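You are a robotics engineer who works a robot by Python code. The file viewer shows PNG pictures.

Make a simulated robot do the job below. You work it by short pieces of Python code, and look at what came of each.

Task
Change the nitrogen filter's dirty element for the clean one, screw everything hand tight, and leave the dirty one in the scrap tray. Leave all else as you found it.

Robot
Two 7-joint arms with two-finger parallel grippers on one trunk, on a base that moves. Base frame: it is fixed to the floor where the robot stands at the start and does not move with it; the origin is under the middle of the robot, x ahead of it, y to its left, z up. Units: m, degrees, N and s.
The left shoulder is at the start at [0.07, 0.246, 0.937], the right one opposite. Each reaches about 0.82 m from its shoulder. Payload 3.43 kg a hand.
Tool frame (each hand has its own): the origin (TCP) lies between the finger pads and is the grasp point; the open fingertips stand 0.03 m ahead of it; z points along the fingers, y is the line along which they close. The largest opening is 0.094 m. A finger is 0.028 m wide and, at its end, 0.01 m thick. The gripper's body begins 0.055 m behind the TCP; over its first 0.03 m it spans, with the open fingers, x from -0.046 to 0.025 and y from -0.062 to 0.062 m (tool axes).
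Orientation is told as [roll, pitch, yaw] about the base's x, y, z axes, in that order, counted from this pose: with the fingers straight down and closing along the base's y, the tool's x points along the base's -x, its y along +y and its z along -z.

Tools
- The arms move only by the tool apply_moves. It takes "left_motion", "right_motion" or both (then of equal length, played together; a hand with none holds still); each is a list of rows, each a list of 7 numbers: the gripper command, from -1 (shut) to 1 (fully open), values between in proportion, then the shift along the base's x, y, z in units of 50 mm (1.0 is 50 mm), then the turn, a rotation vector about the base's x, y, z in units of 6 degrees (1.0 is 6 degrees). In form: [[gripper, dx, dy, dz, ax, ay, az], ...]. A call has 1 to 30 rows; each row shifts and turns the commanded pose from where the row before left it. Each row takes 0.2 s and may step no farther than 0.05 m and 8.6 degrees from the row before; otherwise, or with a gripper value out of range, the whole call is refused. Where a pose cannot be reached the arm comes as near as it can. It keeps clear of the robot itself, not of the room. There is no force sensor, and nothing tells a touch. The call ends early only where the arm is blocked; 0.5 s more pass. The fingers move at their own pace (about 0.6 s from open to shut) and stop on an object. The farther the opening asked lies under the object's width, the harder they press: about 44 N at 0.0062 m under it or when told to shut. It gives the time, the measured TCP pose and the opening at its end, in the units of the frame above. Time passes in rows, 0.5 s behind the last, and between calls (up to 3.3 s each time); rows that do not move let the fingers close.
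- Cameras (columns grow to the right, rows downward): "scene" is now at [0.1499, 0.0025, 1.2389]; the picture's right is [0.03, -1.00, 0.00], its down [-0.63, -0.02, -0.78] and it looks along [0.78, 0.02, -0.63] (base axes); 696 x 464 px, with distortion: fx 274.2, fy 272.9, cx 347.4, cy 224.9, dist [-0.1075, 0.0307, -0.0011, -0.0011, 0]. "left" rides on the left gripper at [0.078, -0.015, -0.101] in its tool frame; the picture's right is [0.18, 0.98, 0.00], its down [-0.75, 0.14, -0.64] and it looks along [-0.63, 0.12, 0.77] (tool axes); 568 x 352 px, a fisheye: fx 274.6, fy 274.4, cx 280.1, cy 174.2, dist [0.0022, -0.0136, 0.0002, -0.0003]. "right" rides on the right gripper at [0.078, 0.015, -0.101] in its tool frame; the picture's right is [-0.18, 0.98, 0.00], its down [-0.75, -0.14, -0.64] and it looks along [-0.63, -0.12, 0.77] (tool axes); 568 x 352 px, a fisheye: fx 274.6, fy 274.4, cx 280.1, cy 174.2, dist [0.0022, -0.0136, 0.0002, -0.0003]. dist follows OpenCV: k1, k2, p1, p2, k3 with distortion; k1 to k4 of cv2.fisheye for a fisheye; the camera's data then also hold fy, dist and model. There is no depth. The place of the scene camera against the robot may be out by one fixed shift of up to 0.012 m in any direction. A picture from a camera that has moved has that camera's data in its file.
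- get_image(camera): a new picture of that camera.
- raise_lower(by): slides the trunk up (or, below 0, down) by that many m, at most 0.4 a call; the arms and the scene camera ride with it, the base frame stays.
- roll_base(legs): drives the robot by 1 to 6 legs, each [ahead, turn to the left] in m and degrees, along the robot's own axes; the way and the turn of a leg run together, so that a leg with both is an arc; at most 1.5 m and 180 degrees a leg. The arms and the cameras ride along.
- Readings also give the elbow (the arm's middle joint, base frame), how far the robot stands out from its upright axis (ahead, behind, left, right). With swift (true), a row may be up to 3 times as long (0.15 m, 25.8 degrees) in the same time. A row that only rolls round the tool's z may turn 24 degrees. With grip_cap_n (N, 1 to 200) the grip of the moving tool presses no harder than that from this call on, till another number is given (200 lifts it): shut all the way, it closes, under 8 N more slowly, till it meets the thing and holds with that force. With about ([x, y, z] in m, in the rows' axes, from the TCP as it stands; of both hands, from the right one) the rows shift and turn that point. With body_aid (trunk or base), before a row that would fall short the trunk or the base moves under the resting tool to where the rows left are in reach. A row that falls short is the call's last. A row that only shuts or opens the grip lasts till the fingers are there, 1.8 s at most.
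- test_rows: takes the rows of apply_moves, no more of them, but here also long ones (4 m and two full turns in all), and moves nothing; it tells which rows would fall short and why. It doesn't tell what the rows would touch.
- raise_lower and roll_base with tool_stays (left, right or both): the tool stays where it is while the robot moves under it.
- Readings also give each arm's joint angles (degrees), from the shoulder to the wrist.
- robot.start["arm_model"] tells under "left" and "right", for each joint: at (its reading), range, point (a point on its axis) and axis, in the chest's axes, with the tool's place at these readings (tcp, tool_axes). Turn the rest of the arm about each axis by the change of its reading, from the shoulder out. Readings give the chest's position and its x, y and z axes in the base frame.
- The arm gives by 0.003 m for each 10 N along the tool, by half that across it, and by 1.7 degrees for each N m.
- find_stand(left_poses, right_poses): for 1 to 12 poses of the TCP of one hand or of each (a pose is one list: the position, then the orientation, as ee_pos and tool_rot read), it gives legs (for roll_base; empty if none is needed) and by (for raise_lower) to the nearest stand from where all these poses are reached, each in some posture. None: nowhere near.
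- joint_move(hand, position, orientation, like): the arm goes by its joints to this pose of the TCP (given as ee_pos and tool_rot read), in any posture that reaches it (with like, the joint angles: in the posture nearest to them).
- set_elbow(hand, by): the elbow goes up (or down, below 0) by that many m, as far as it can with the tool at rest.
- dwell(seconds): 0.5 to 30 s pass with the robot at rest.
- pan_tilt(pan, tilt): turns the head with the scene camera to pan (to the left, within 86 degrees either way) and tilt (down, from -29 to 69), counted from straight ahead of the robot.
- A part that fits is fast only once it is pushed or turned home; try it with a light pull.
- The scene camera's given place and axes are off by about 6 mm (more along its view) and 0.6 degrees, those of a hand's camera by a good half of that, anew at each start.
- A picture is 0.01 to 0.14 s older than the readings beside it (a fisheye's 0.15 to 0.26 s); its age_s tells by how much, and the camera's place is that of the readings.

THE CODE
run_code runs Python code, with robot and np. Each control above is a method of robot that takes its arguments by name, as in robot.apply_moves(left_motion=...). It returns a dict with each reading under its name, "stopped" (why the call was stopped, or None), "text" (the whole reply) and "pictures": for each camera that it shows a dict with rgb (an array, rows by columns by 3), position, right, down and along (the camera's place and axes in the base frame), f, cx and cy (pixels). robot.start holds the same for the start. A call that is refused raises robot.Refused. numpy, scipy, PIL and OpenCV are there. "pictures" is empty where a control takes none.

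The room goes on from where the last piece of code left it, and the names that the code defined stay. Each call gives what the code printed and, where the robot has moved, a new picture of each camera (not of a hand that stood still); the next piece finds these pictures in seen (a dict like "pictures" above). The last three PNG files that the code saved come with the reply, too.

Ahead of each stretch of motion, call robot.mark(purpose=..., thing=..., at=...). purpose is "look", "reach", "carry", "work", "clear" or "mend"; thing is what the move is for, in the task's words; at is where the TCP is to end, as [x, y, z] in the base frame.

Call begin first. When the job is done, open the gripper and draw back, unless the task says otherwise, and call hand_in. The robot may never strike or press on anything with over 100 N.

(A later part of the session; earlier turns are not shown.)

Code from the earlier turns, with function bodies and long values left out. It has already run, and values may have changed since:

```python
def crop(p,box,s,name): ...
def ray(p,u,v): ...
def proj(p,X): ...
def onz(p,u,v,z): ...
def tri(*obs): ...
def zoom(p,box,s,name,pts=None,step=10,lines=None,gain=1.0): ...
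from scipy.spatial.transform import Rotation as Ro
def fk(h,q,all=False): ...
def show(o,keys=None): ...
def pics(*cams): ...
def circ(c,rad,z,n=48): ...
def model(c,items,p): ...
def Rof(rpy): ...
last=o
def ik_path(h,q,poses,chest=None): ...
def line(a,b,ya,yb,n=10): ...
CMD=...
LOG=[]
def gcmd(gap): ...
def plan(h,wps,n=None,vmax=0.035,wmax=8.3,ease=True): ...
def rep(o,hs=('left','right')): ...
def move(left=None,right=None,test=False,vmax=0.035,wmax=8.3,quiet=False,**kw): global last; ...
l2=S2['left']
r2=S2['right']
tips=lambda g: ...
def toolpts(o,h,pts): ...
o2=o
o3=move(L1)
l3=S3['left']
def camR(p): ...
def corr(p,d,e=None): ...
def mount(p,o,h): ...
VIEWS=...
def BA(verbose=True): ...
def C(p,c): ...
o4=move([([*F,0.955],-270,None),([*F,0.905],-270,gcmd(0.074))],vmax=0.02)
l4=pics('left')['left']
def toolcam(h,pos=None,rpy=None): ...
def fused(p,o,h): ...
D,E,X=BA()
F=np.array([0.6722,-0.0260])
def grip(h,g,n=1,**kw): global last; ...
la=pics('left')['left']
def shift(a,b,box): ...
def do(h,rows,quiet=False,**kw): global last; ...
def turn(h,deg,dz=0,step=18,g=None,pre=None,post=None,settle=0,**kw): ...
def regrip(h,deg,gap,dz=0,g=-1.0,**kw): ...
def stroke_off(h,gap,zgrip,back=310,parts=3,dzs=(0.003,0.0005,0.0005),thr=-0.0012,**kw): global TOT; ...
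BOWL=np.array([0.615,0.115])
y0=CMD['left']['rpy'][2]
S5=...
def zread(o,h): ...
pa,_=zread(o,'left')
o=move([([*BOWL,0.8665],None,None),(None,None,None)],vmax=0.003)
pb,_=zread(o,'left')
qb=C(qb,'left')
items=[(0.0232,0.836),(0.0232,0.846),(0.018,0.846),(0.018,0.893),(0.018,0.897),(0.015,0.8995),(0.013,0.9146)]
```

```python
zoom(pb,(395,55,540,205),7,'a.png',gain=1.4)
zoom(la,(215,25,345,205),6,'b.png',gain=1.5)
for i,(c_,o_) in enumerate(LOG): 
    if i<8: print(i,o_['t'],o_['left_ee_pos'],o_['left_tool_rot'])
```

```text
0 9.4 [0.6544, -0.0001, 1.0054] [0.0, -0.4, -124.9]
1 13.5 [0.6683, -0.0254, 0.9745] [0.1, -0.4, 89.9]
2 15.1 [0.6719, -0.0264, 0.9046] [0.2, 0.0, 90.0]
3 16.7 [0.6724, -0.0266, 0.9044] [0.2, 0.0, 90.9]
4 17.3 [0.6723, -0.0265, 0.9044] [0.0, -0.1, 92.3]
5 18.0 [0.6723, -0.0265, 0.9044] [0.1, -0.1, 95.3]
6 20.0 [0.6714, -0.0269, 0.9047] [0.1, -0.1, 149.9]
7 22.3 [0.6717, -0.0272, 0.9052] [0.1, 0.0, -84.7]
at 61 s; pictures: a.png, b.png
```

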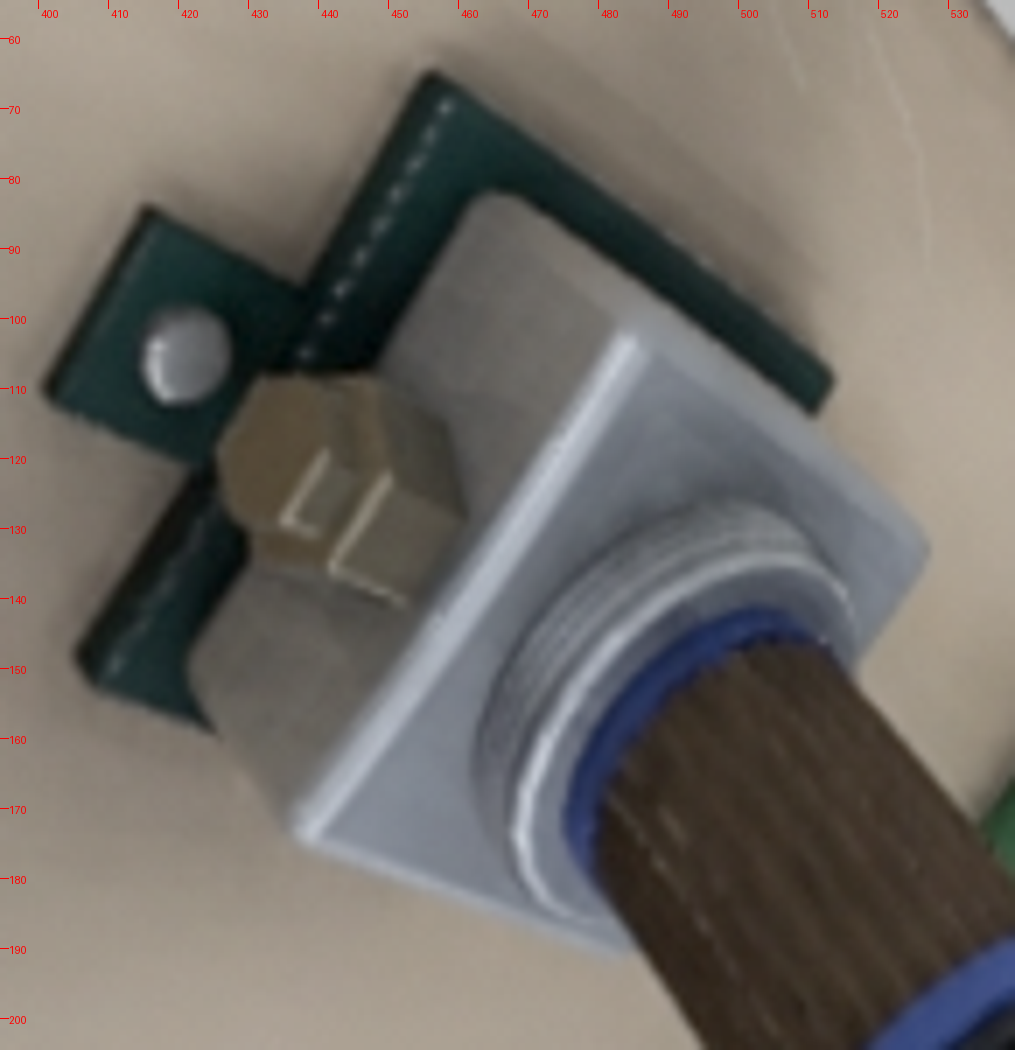

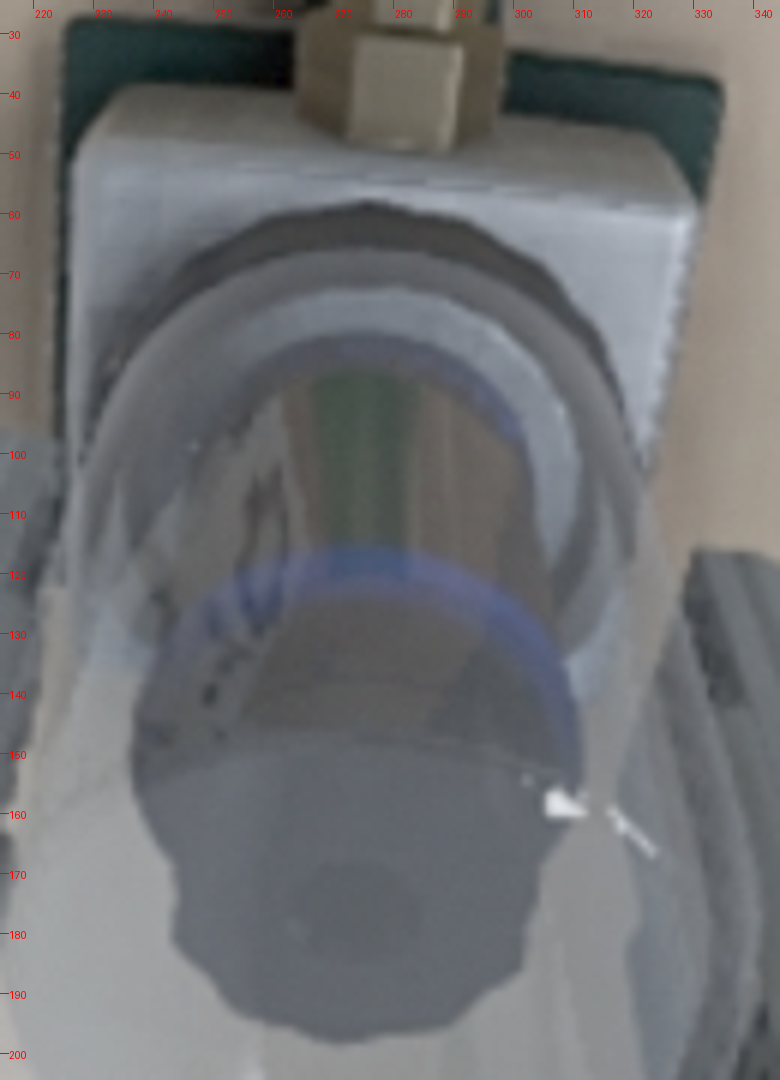

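```python
def lagged(q,tcp,dp,dyaw):
    R=Ro.from_euler('z',dyaw,degrees=True).as_matrix();q=dict(q)
    q['position']=np.array(tcp)+R@(q['position']-np.array(tcp))+dp
    for k in('right','down','along'): q[k]=R@q[k]
    return q
VIEWS['l2']=(lagged(fused(l2,o2,'left')[0],o2['left_ee_pos'],[-.0008,.0012,.0002],0.8),)+VIEWS['l2'][1:]
VIEWS['l3']=(lagged(fused(l3,o3,'left')[0],o3['left_ee_pos'],[0,0,.0002],0.8),)+VIEWS['l3'][1:]
VIEWS['l4']=(lagged(fused(l4,o4,'left')[0],o4['left_ee_pos'],[0,0,.0017],0),)+VIEWS['l4'][1:]
VIEWS['r2']=(lagged(fused(r2,o2,'right')[0],o2['right_ee_pos'],[0,.0007,.0002],0.1),)+VIEWS['r2'][1:]
VIEWS['r5']=(fused(S5['right'],last,'right')[0],'right',dict(FRt=(455.5,3.7),BRt=(473.3,48),nut=(525,34.2)))
VIEWS['la']=(fused(la,LOG[5][1],'left')[0],'left',dict(BRt=(228.3,51.5),FRt=(329,60.3),nut=(274.2,175.7)))
VIEWS['lb']=(fused(pb,o,'left')[0],'left',dict(FLt=(438.3,173.3),BLt=(484.7,102.5),BRt=(526.3,132.7),sL=(421.2,105.2),nut=(544.6,235.5)))
D,E,X=BA()
```

```text
l0 {'FRt': [-0.4, 0.1], 'FLt': [-0.1, 0.3], 'nut': [-0.1, -0.5], 'pFL': [0.2, -0.0]} [-0.3 -1.2  0.3]
l1 {'FRt': [-0.5, 0.1], 'FLt': [-0.0, 0.0], 'nut': [0.3, -0.5], 'pFL': [-0.1, 0.2]} [-0.  -0.1 -0. ]
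l2 {'FLt': [-0.3, 0.0], 'BLt': [-0.2, 0.0], 'BRt': [0.6, -0.5], 'nut': [0.1, 0.3], 'sL': [0.2, 0.5]} [ 0.2 -0.4  0.2]
l3 {'BRt': [0.7, -0.4], 'FRt': [-0.2, 0.2], 'nut': [-0.1, 0.0]} [-0.3 -0.2 -0.1]
r0 {'FRt': [0.1, -0.6], 'sR': [-0.1, 0.4]} [-0.4  0.2 -0.3]
r1 {'FRt': [-0.3, -0.2], 'FLt': [-0.1, -0.0], 'BRt': [0.6, 0.3], 'nut': [0.4, 0.7], 'sR': [-0.1, -0.3], 'pFL': [-0.3, -0.3]} [0.1 0.1 0.2]
r2 {'FRt': [-0.2, 0.1], 'BRt': [0.3, 0.3], 'nut': [-0.3, 0.1], 'sR': [-0.2, 0.1]} [ 0.3 -0.4 -0.1]
s0 {'FLt': [0.6, 0.3], 'FRt': [-0.2, 0.2], 'nut': [0.1, 0.1], 'sR': [-0.0, 0.1], 'sL': [-0.2, -0.4], 'pFL': [-0.1, -0.3]} [ 0.1 -0.1 -0.1]
s1 {'FLt': [0.3, 0.1], 'FRt': [0.4, -0.1], 'nut': [-0.2, 0.3], 'sR': [-0.5, -0.1], 'sL': [-0.0, -0.1], 'BLt': [0.1, 0.1], 'pFL': [-0.2, -0.1]} [-0.   0.  -0.1]
l4 {'BRt': [0.0, 0.3], 'FRt': [-0.2, -0.3], 'nut': [0.3, 0.3]} [-0.3  0.8  0.5]
r5 {'FRt': [-0.3, 0.2], 'BRt': [0.4, -0.0], 'nut': [0.1, -0.3]} [-0.1  0.1  0. ]
la {'BRt': [1.0, -0.6], 'FRt': [0.1, 1.0], 'nut': [-0.7, -0.1]} [ 0.   0.  -0.2]
lb {'FLt': [-0.2, -0.3], 'BLt': [0.2, 0.0], 'BRt': [0.4, -0.2], 'sL': [-0.3, -0.1], 'nut': [-0.0, 0.1]} [ 0.4  0.4 -0.2]
left [[-0.2, 0.9], [-0.1, 0.2], [0.2, -1.4], [-0.1, -0.1]]
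right [[0.3, 0.3], [-0.2, -0.8], [0.1, -0.2], [-0.2, 0.4]]
left [3.2 3.2 2.4] [ 0.    0.34 -0.07]
right [ 0.  -1.   3.5] [-0.15 -0.05  0.01]
scene [1.6 8.  8.1] [-0.02 -0.14  0.25]
FRt [ 0.6467 -0.0607  0.8374] [0.4 0.5 1.5]
FLt [ 6.372e-01 -8.000e-04  8.375e-01] [0.5 0.5 1.5]
BLt [0.6962 0.01   0.8373] [0.5 0.6 1.5]
BRt [ 0.7078 -0.0505  0.8373] [0.5 0.5 1.5]
nut [ 0.6718 -0.0258  0.9157] [0.4 0.5 1.4]
sR [ 0.6813 -0.077   0.8039] [1.1 0.8 2.3]
sL [0.6638 0.026  0.8061] [0.5 0.7 1.8]
pFL [0.6263 0.0072 0.8015] [0.9 0.7 1.9]
fp [-0.4  0.7 -0.5 -0.1] cost 27.656724019277434
at 61 s; pictures: none, as the robot has not moved
```

```python
F=np.array([0.6720,-0.0258])
robot.mark(purpose='clear',thing='nitrogen filter bowl',at=[*BOWL,0.945])
o=grip('left',gcmd(0.075))
y0=CMD['left']['rpy'][2]
robot.mark(purpose='reach',thing='nitrogen filter nut',at=[*F,0.934])
W=[([*BOWL,0.935],y0-20,None),([0.625,0.09,0.962],y0-40,None),([0.665,-0.01,0.962],-255,gcmd(0.046)),([*F,0.952],-270,None),([*F,0.937],-270,None),([*F,0.934],-270,None),(None,None,None)]
o=move(W,vmax=0.025)
pa,ps=zread(o,'left')
items=[(0.018,0.8985),(0.013,0.916),(0.004,0.916)]
zoom(pa,(200,60,360,200),6,'a.png',gain=1.8,lines=model(F,items,toolcam('left',ps)))
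```

```text
left t 61.5 pos [0.6136, 0.1155, 0.8678] err mm [-1.4  0.5  1.3] rot [0.2, -0.1, -163.5] err [ 0.2 -0.1 -0.1] gap 0.0756 q [118, 46, 84, 123, -30, -111, -51]
left t 65.4 pos [0.6717, -0.0258, 0.9351] err mm [-0.3  0.   1.1] rot [0.2, 0.0, 89.8] err [ 0.2  0.  -0.2] gap 0.0463 q [103, 12, 107, 89, -23, -140, -135]
  fused [ 0.671  -0.0256  0.9354] err mm [-1.   0.2  1.4] [1.400e-01 6.000e-02 8.989e+01]
at 65 s; pictures: scene, left, a.png
```

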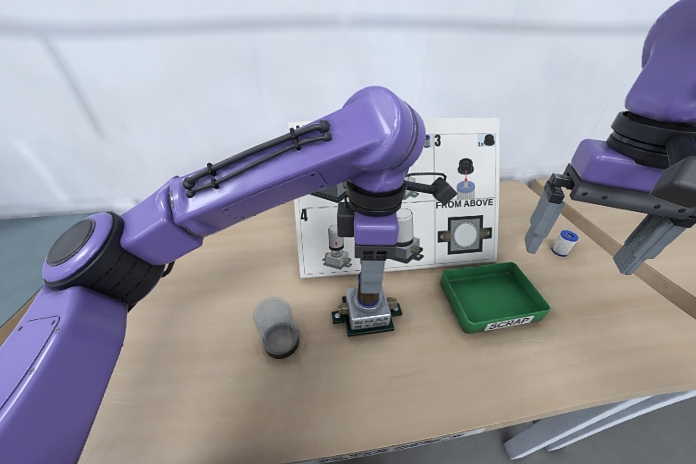

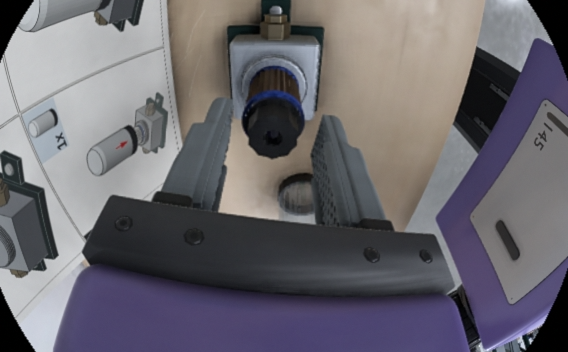

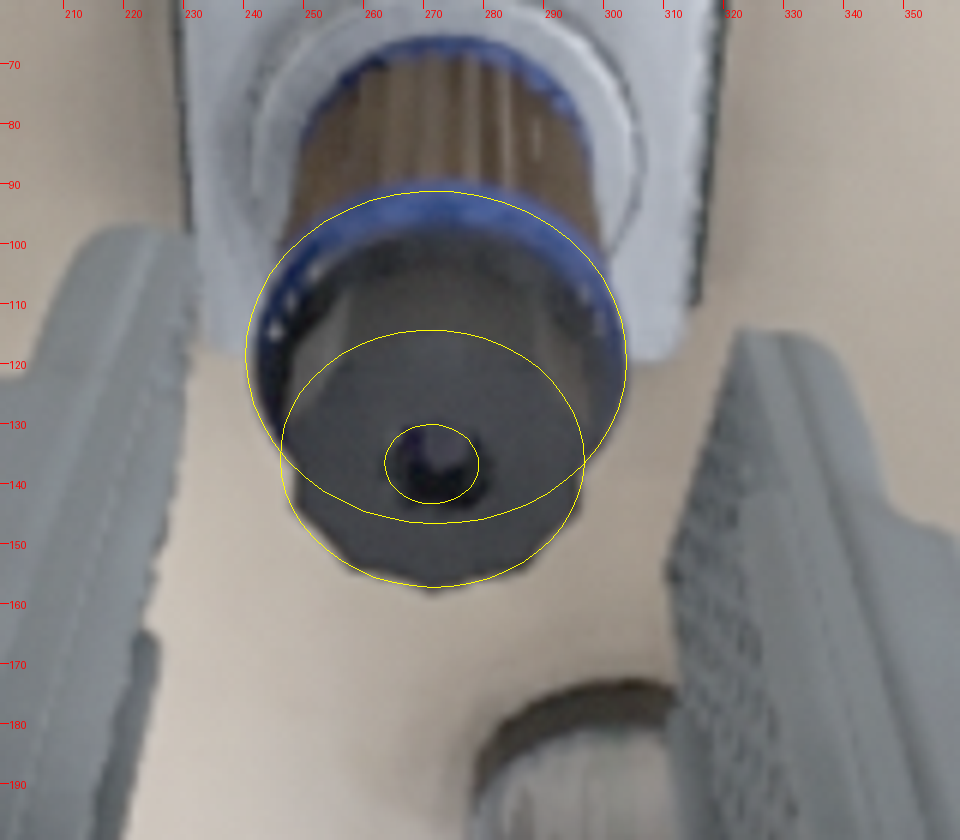

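```python
robot.mark(purpose='work',thing='nitrogen filter nut',at=[*F,0.934])
CMD['left']['p']=np.array([*F,0.9325]);CMD['left']['g']=-1.0
o=do('left',[[gcmd(0.040),0,0,-0.0015/0.05,0,0,0],[-1,0,0,0,0,0,0]])
pn0,ps=zread(o,'left');NUTZ0=ps[2]
for d in (2,3):
    o=turn('left',d)
o=turn('left',101.67,dz=0.002);p1,_=zread(o,'left')
o=turn('left',101.67,dz=0.0005);p2,_=zread(o,'left')
o=turn('left',101.66,dz=0.0005);p3,_=zread(o,'left')
TOT=310
zoom(np.hstack([q['rgb'][40:190,210:340] for q in (pn0,p1,p2,p3)]),(0,0,520,150),3,'a.png',gain=1.8,step=1000)
```

```text
left t 66.1 pos [0.673, -0.0251, 0.9349] err mm [1.  0.7 2.4] rot [0.0, 0.0, 89.9] err [ 0.   0.  -0.1] gap 0.0254 q [103, 12, 107, 89, -23, -140, -135]
  fused [ 0.6722 -0.0248  0.9343] err mm [0.2 1.  1.8] [-3.000e-02  7.000e-02  8.991e+01]
left t 66.7 pos [0.673, -0.0251, 0.9349] err mm [1.  0.7 2.4] rot [0.0, 0.0, 91.4] err [ 0.   0.  -0.6] gap 0.0254 q [103, 13, 106, 89, -23, -140, -134]
left t 67.4 pos [0.6729, -0.0252, 0.9349] err mm [0.9 0.6 2.4] rot [-0.1, 0.0, 94.6] err [-0.1  0.  -0.4] gap 0.0254 q [104, 13, 106, 89, -23, -139, -132]
left t 69.5 pos [0.6721, -0.0267, 0.9344] err mm [ 0.1 -0.9 -0.1] rot [0.0, -0.2, -163.3] err [ 0.  -0.2  0. ] gap 0.0254 q [127, 14, 80, 89, -19, -110, -56]
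  fused [ 0.6721 -0.027   0.934 ] err mm [ 0.1 -1.2 -0.5] [-2.0000e-02 -1.6000e-01 -1.6324e+02]
left t 71.5 pos [0.6729, -0.0279, 0.9344] err mm [ 0.9 -2.1 -0.6] rot [0.1, -0.4, -61.9] err [ 0.1 -0.4 -0.2] gap 0.0254 q [149, 5, 55, 89, -2, -91, 22]
  fused [ 0.6728 -0.0272  0.9348] err mm [ 0.8 -1.4 -0.2] [ 5.000e-02 -4.200e-01 -6.179e+01]
left t 73.5 pos [0.6735, -0.0253, 0.9339] err mm [ 1.5  0.5 -1.6] rot [-0.3, -0.3, 39.7] err [-0.3 -0.3 -0.3] gap 0.0254 q [160, -5, 42, 89, 15, -86, 109]
  fused [ 0.6728 -0.0244  0.9347] err mm [ 0.8  1.4 -0.8] [-0.29 -0.32 39.8 ]
at 73 s; pictures: scene, left, a.png
```

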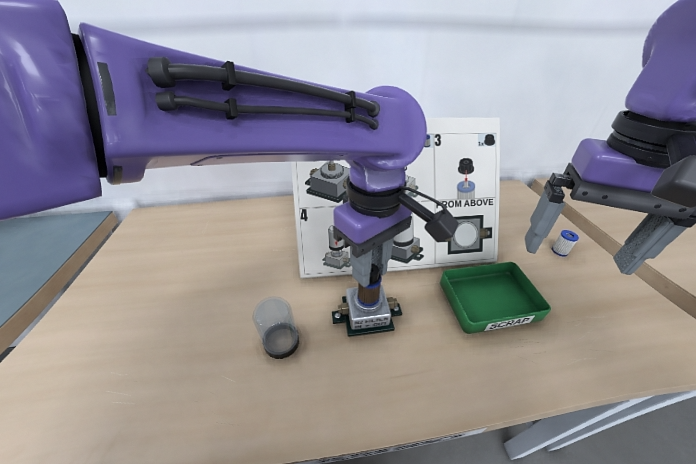

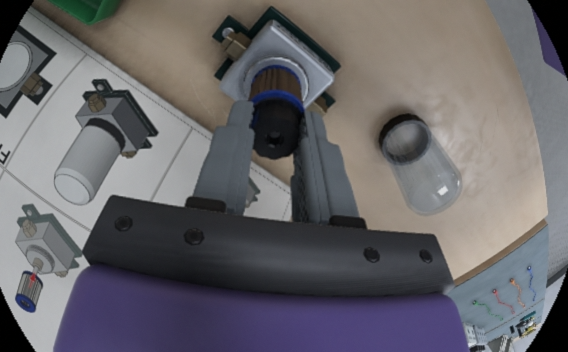

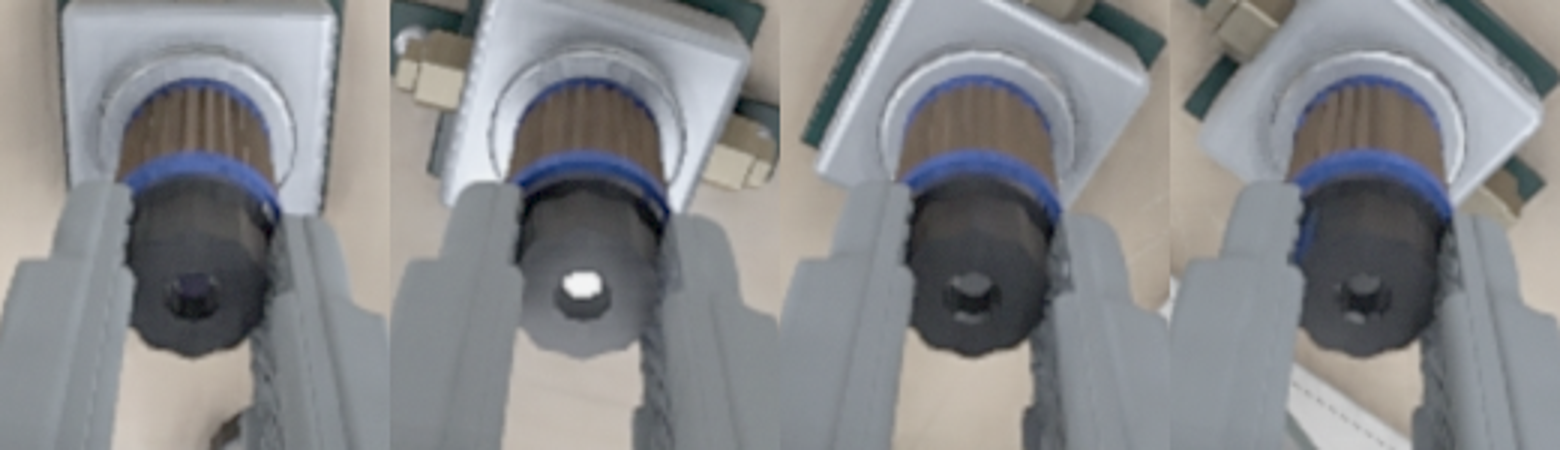

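```python
def nut_off(zc):
    global TOT
    o=regrip('left',-310,0.040,dz=zc-CMD['left']['p'][2]);p_,ps=zread(o,'left');z0=ps[2];seq=[p_];free=False
    for i,dz in enumerate((0.0035,0.0003)):
        o=turn('left',155,dz=dz,quiet=True);TOT+=155;p_,ps=zread(o,'left');seq.append(p_)
        print(TOT,'rise',round(ps[2]-z0,4),'gap',o['left_finger_gap'])
        if o['stopped'] or ps[2]-z0>0.0024: free=True;break
    zoom(np.hstack([q['rgb'][40:190,210:340] for q in seq]),(0,0,130*len(seq),150),4,'a.png',gain=1.8,step=1000)
    return free,seq
free,seq=nut_off(0.9334);print(free)
```

```text
left t 77.8 pos [0.6724, -0.027, 0.9346] err mm [ 0.4 -1.2  1.2] rot [0.0, -0.4, 90.0] err [ 0.  -0.4  0. ] gap 0.0257 q [101, 12, 108, 89, -23, -143, -133]
  fused [ 0.6725 -0.0253  0.9348] err mm [0.5 0.5 1.4] [-4.000e-02 -3.200e-01  9.001e+01]
  fused [ 0.6717 -0.0263  0.9351] err mm [-0.3 -0.5 -1.8] [-1.00e-02 -4.10e-01 -1.15e+02]
465 rise 0.0004 gap 0.0257
  fused [ 0.6728 -0.0253  0.9355] err mm [ 0.8  0.5 -1.7] [-0.17 -0.32 39.79]
620 rise 0.0007 gap 0.0256
False
at 83 s; pictures: scene, a.png
```

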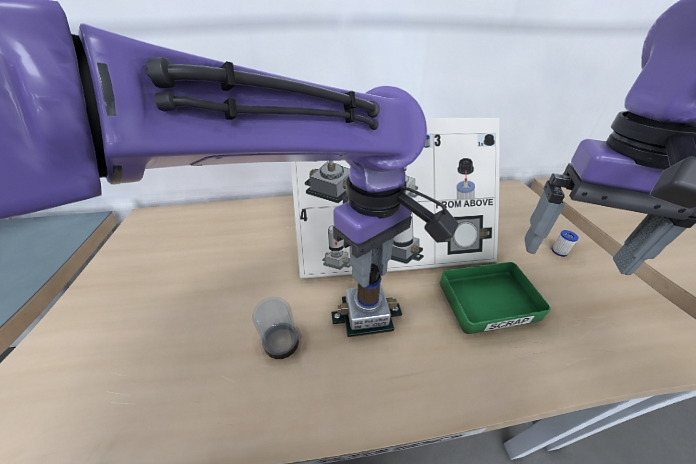

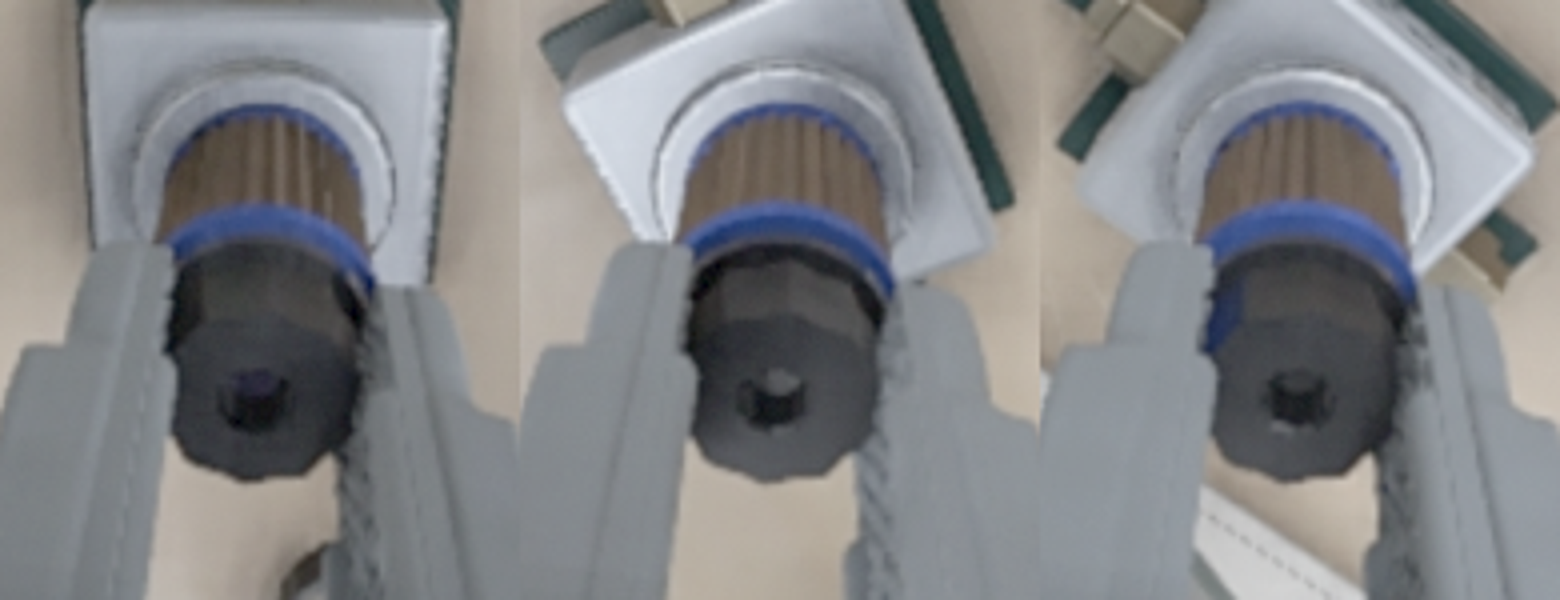

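```python
for k in (2,3):
    free,seq=nut_off(0.9325+0.00087*k);print(free)
    if free or last['stopped']: break
```

```text
left t 87.4 pos [0.673, -0.027, 0.9337] err mm [ 1.  -1.2 -0.5] rot [-0.2, -0.1, 89.9] err [-0.2 -0.1 -0.1] gap 0.0299 q [101, 12, 108, 89, -23, -143, -133]
  fused [ 0.6722 -0.0252  0.9334] err mm [ 0.2  0.6 -0.8] [-1.600e-01 -4.000e-02  8.999e+01]
  fused [ 0.6719 -0.0262  0.9361] err mm [-0.1 -0.4 -1.7] [   0.28   -0.19 -115.12]
775 rise 0.0026 gap 0.0253
True
at 90 s; pictures: scene, left, a.png
```

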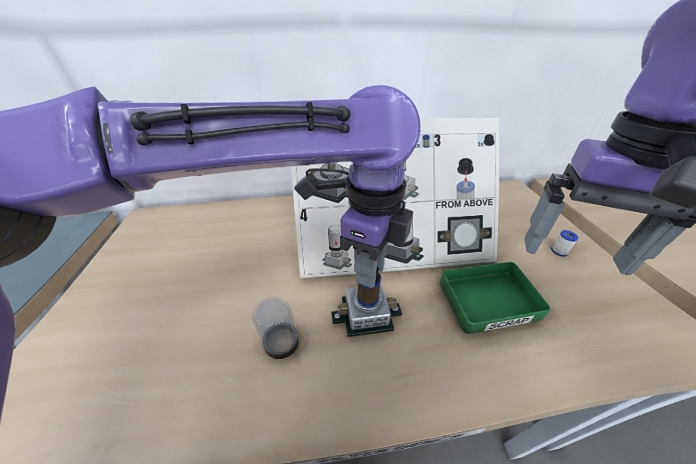

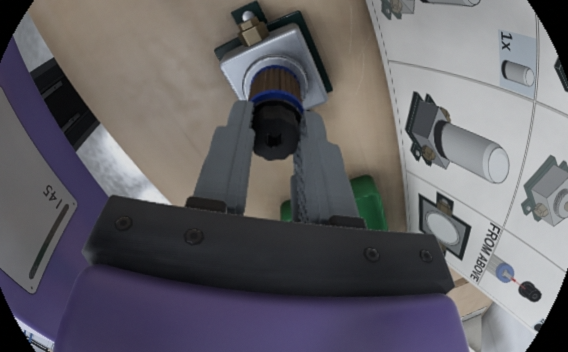

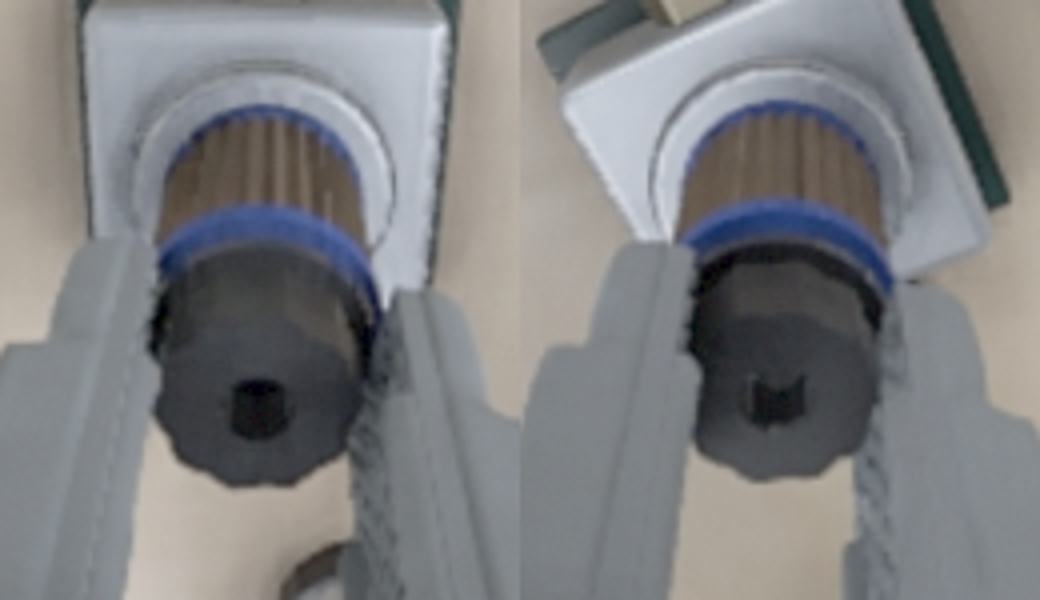

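```python
def blue_top(p,u0=268,u1=279,v0=72,v1=100):
    a=p['rgb'][v0:v1,u0:u1].astype(float).mean(1);b=a[:,2]-a[:,0]
    lo=np.median(b[:6]);hi=b.max();i=np.argmax(b>(lo+hi)/2);return v0+i-1+((lo+hi)/2-b[i-1])/(b[i]-b[i-1])
print([round(blue_top(q),2) for q in (pn0,p1,p2,p3,*seq)])
o=turn('left',155,dz=0.001);TOT+=155;p_,ps=zread(o,'left');print(TOT,blue_top(p_),o['chest position'])
zoom(p_,(200,40,350,190),5,'a.png',gain=1.8)
```

```text
[np.float64(90.44), np.float64(89.8), np.float64(89.61), np.float64(89.46), np.float64(90.83), np.float64(89.32)]
left t 92.7 pos [0.6725, -0.0252, 0.9366] err mm [ 0.5  0.6 -2.1] rot [0.1, -0.3, 40.0] err [ 0.1 -0.3  0. ] gap 0.0253 q [160, -5, 42, 89, 15, -87, 110]
  fused [ 0.6731 -0.0247  0.9368] err mm [ 1.1  1.1 -1.9] [ 0.1  -0.28 39.97]
930 88.68688524590164 [0.2424, 0.0, 0.9359]
at 93 s; pictures: scene, left, a.png
```

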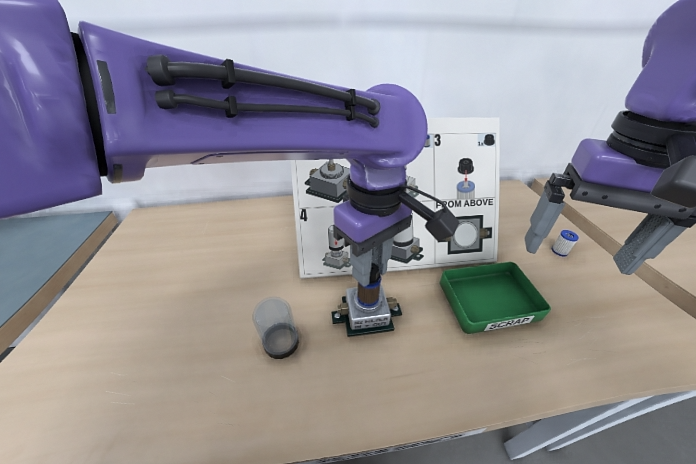

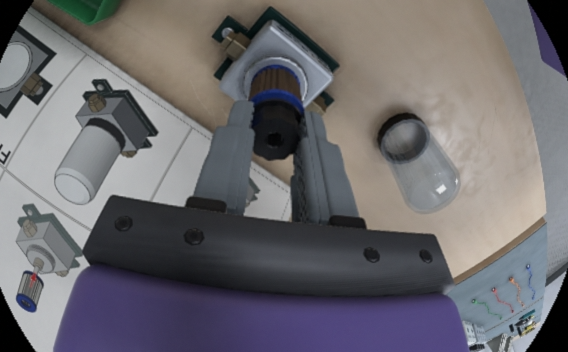

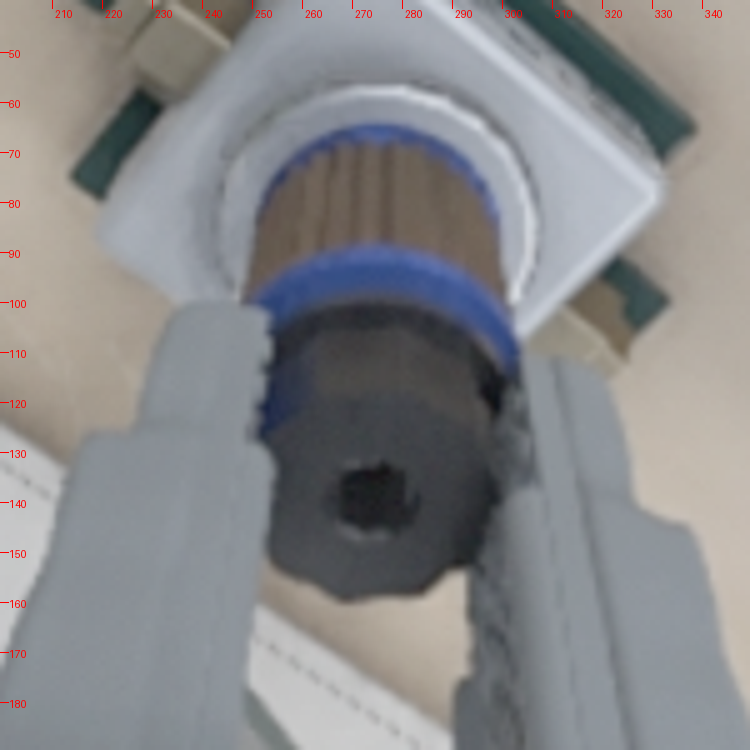

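```python
def nut_off(zc):
    global TOT
    o=regrip('left',-310,0.040,dz=zc-CMD['left']['p'][2]);p_,ps=zread(o,'left');z0=ps[2];b0=blue_top(p_);seq=[p_];free=False;print('b',b0)
    for i,dz in enumerate((0.0035,0.0004)):
        o=turn('left',155,dz=dz,quiet=True);TOT+=155;p_,ps=zread(o,'left');seq.append(p_);b=blue_top(p_)
        print(TOT,'rise',round(ps[2]-z0,4),'by picture',round((b0-b)/0.7,1),'gap',o['left_finger_gap'])
        if o['stopped'] or (ps[2]-z0+(b0-b)/700)/2>0.0023: free=True;break
    zoom(np.hstack([q['rgb'][40:190,210:340] for q in seq]),(0,0,130*len(seq),150),4,'a.png',gain=1.8,step=1000)
    return free,seq
free,seq=nut_off(0.9378);print(free)
```

```text
left t 97.0 pos [0.6722, -0.0247, 0.9371] err mm [ 0.2  1.1 -0.7] rot [0.0, -0.1, 89.9] err [ 0.  -0.1 -0.1] gap 0.0257 q [103, 12, 106, 89, -22, -141, -135]
  fused [ 0.6722 -0.0239  0.937 ] err mm [ 0.2  1.9 -0.8] [ 2.000e-02 -1.600e-01  8.994e+01]
b 87.97717391304347
  fused [ 0.6715 -0.027   0.9373] err mm [-0.5 -1.2 -4. ] [ 1.0000e-02 -3.8000e-01 -1.1505e+02]
1085 rise 0.0003 by picture 1.0 gap 0.0257
  fused [ 0.6731 -0.0252  0.9379] err mm [ 1.1  0.6 -3.8] [-0.04 -0.26 39.85]
1240 rise 0.0009 by picture 1.4 gap 0.0257
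False
at 102 s; pictures: scene, a.png
```

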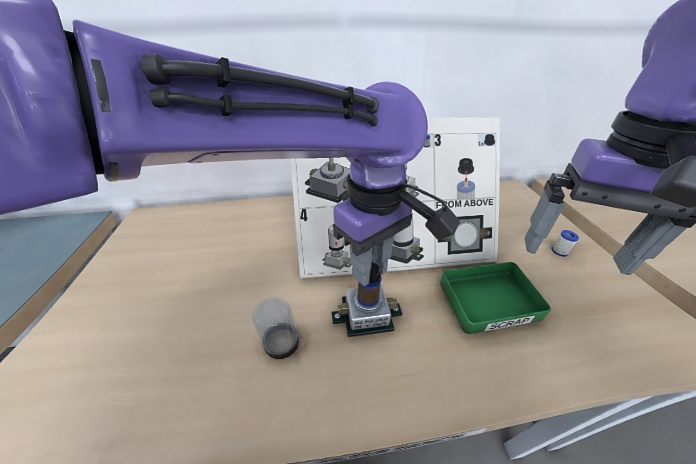

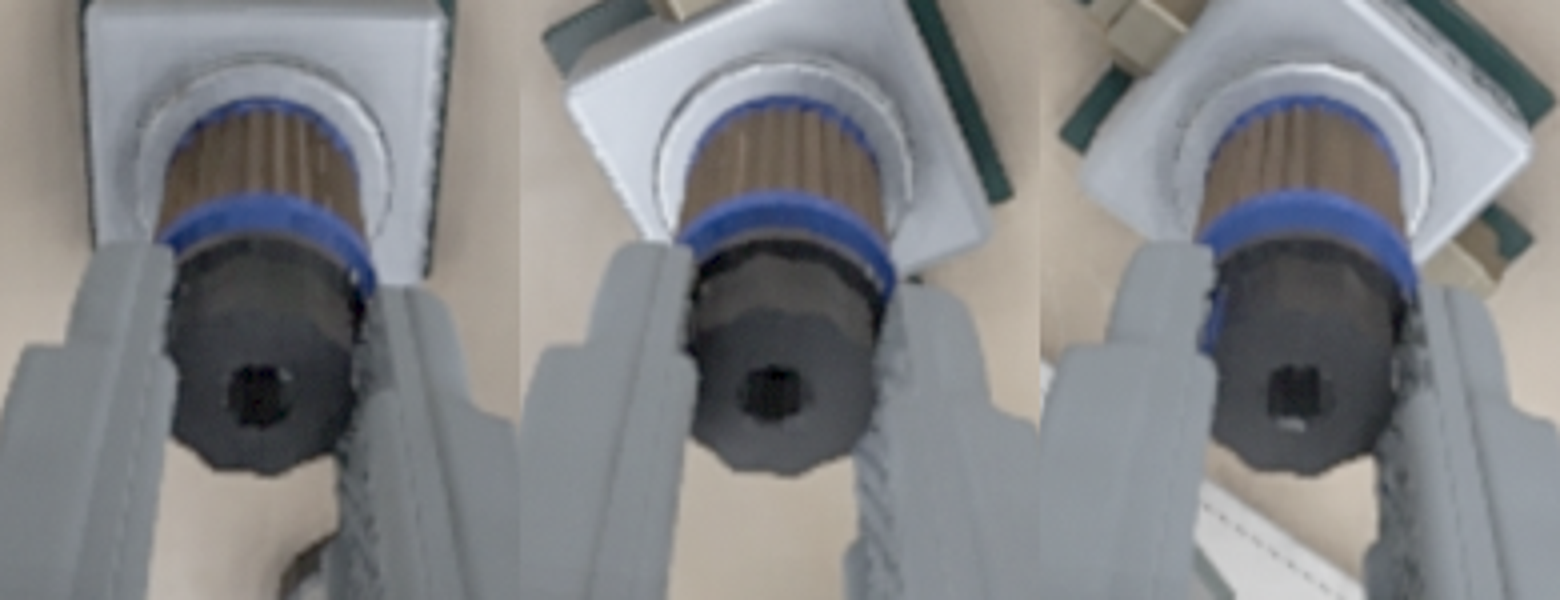

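```python
for k in (1,2):
    free,seq=nut_off(0.9378+0.00087*k);print(free)
    if free or last['stopped']: break
```

```text
left t 106.9 pos [0.6728, -0.0246, 0.9383] err mm [ 0.8  1.2 -0.4] rot [-0.1, -0.1, 90.0] err [-0.1 -0.1  0. ] gap 0.0254 q [103, 12, 107, 89, -22, -142, -134]
  fused [ 0.6727 -0.0242  0.9377] err mm [ 0.7  1.6 -1. ] [-0.11 -0.11 90.05]
b 87.21525096525096
  fused [ 0.6729 -0.027   0.9385] err mm [ 0.9 -1.2 -3.7] [ 2.0000e-02 -4.9000e-01 -1.1511e+02]
1395 rise 0.0008 by picture 0.9 gap 0.0254
  fused [ 0.673  -0.0253  0.9428] err mm [1.  0.5 0.2] [-0.22 -0.21 39.61]
1550 rise 0.0051 by picture 3.7 gap 0.0254
True
at 112 s; pictures: scene, left, a.png
```

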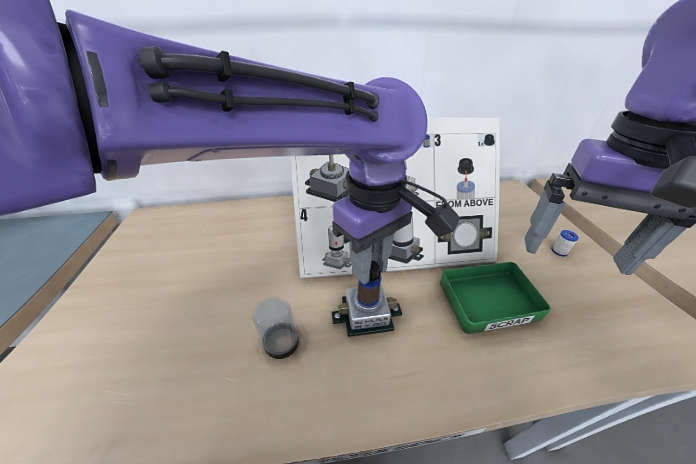

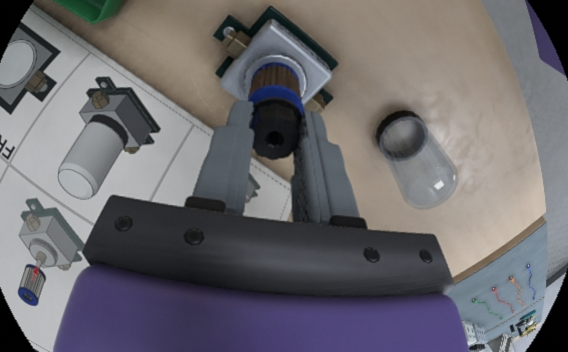

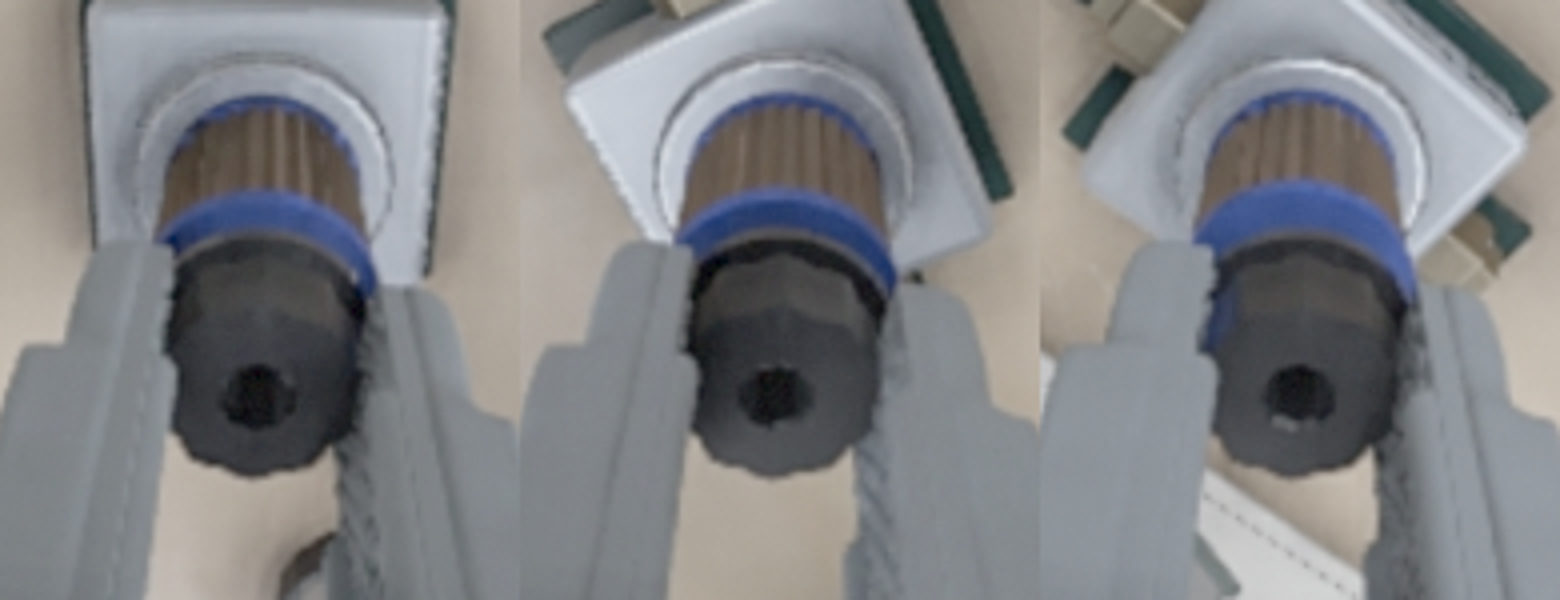

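```python
NUTFREE=seq[-1]
robot.mark(purpose='carry',thing='nitrogen filter nut',at=[0.58,0.20,0.985])
o=move([([*F,0.952],None,None),([*F,0.968],None,None)],vmax=0.008)
pn,ps=zread(o,'left')
if abs(ps[2]-0.968)<0.003:
    WL=[([0.655,0.02,0.985],25,None),([0.58,0.20,0.985],-25,None),(None,None,None)]
    WR=[([0.63,-0.24,1.025],-25,None),([0.668,-0.05,0.975],-48,gcmd(0.07)),([*F,0.958],-50,gcmd(0.062)),([*F,0.955],-50,None),(None,None,None)]
    move(WL,WR,test=True,vmax=0.03)
    robot.mark(purpose='reach',thing='dirty element',at=[*F,0.889])
    o=move(WL,WR,vmax=0.03)
    S6=pics();o6=o
    q6,ps,e=fused(S6['right'],o,'right');print(ps,e)
    items=[(0.0175,0.8985),(0.0175,0.8485),(0.003,0.913)]
    zoom(S6['right'],(210,20,370,180),6,'a.png',gain=1.4,lines=model(F,items,C(q6,'right')))
    ql,_,_=fused(S6['left'],o,'left')
    zoom(S6['left'],(60,80,200,220),7,'b.png',gain=1.4,lines=model(F,items,C(ql,'left')))
zoom(pn,(200,20,350,190),5,'c.png',gain=1.8)
```

```text
left t 113.6 pos [0.6723, -0.0249, 0.9665] err mm [ 0.3  0.9 -1.5] rot [-0.1, -0.2, 39.5] err [-0.1 -0.2 -0.5] gap 0.0254 q [161, -4, 42, 85, 18, -93, 111]
  fused [ 0.6715 -0.0242  0.9667] err mm [-0.5  1.6 -1.3] [-0.09 -0.18 39.59]
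12 rows every row is in reach
left t 116.3 pos [0.5787, 0.2001, 0.984] err mm [-1.3  0.1 -1. ] rot [0.2, -0.2, -25.4] err [ 0.2 -0.2 -0.4] gap 0.0254 q [155, 57, 65, 121, -2, -125, 79]
right t 116.3 pos [0.6713, -0.0264, 0.9546] err mm [-0.7 -0.6 -0.4] rot [0.1, 0.3, -49.7] err [0.1 0.3 0.3] gap 0.0617 q [134, 21, 74, 94, 96, 109, -99]
[ 0.67169334 -0.02657306  0.95474154] [ 2.93927160e-02  3.44743117e-01 -4.97952544e+01]
at 116 s; pictures: scene, right, left, a.png, b.png, c.png
```

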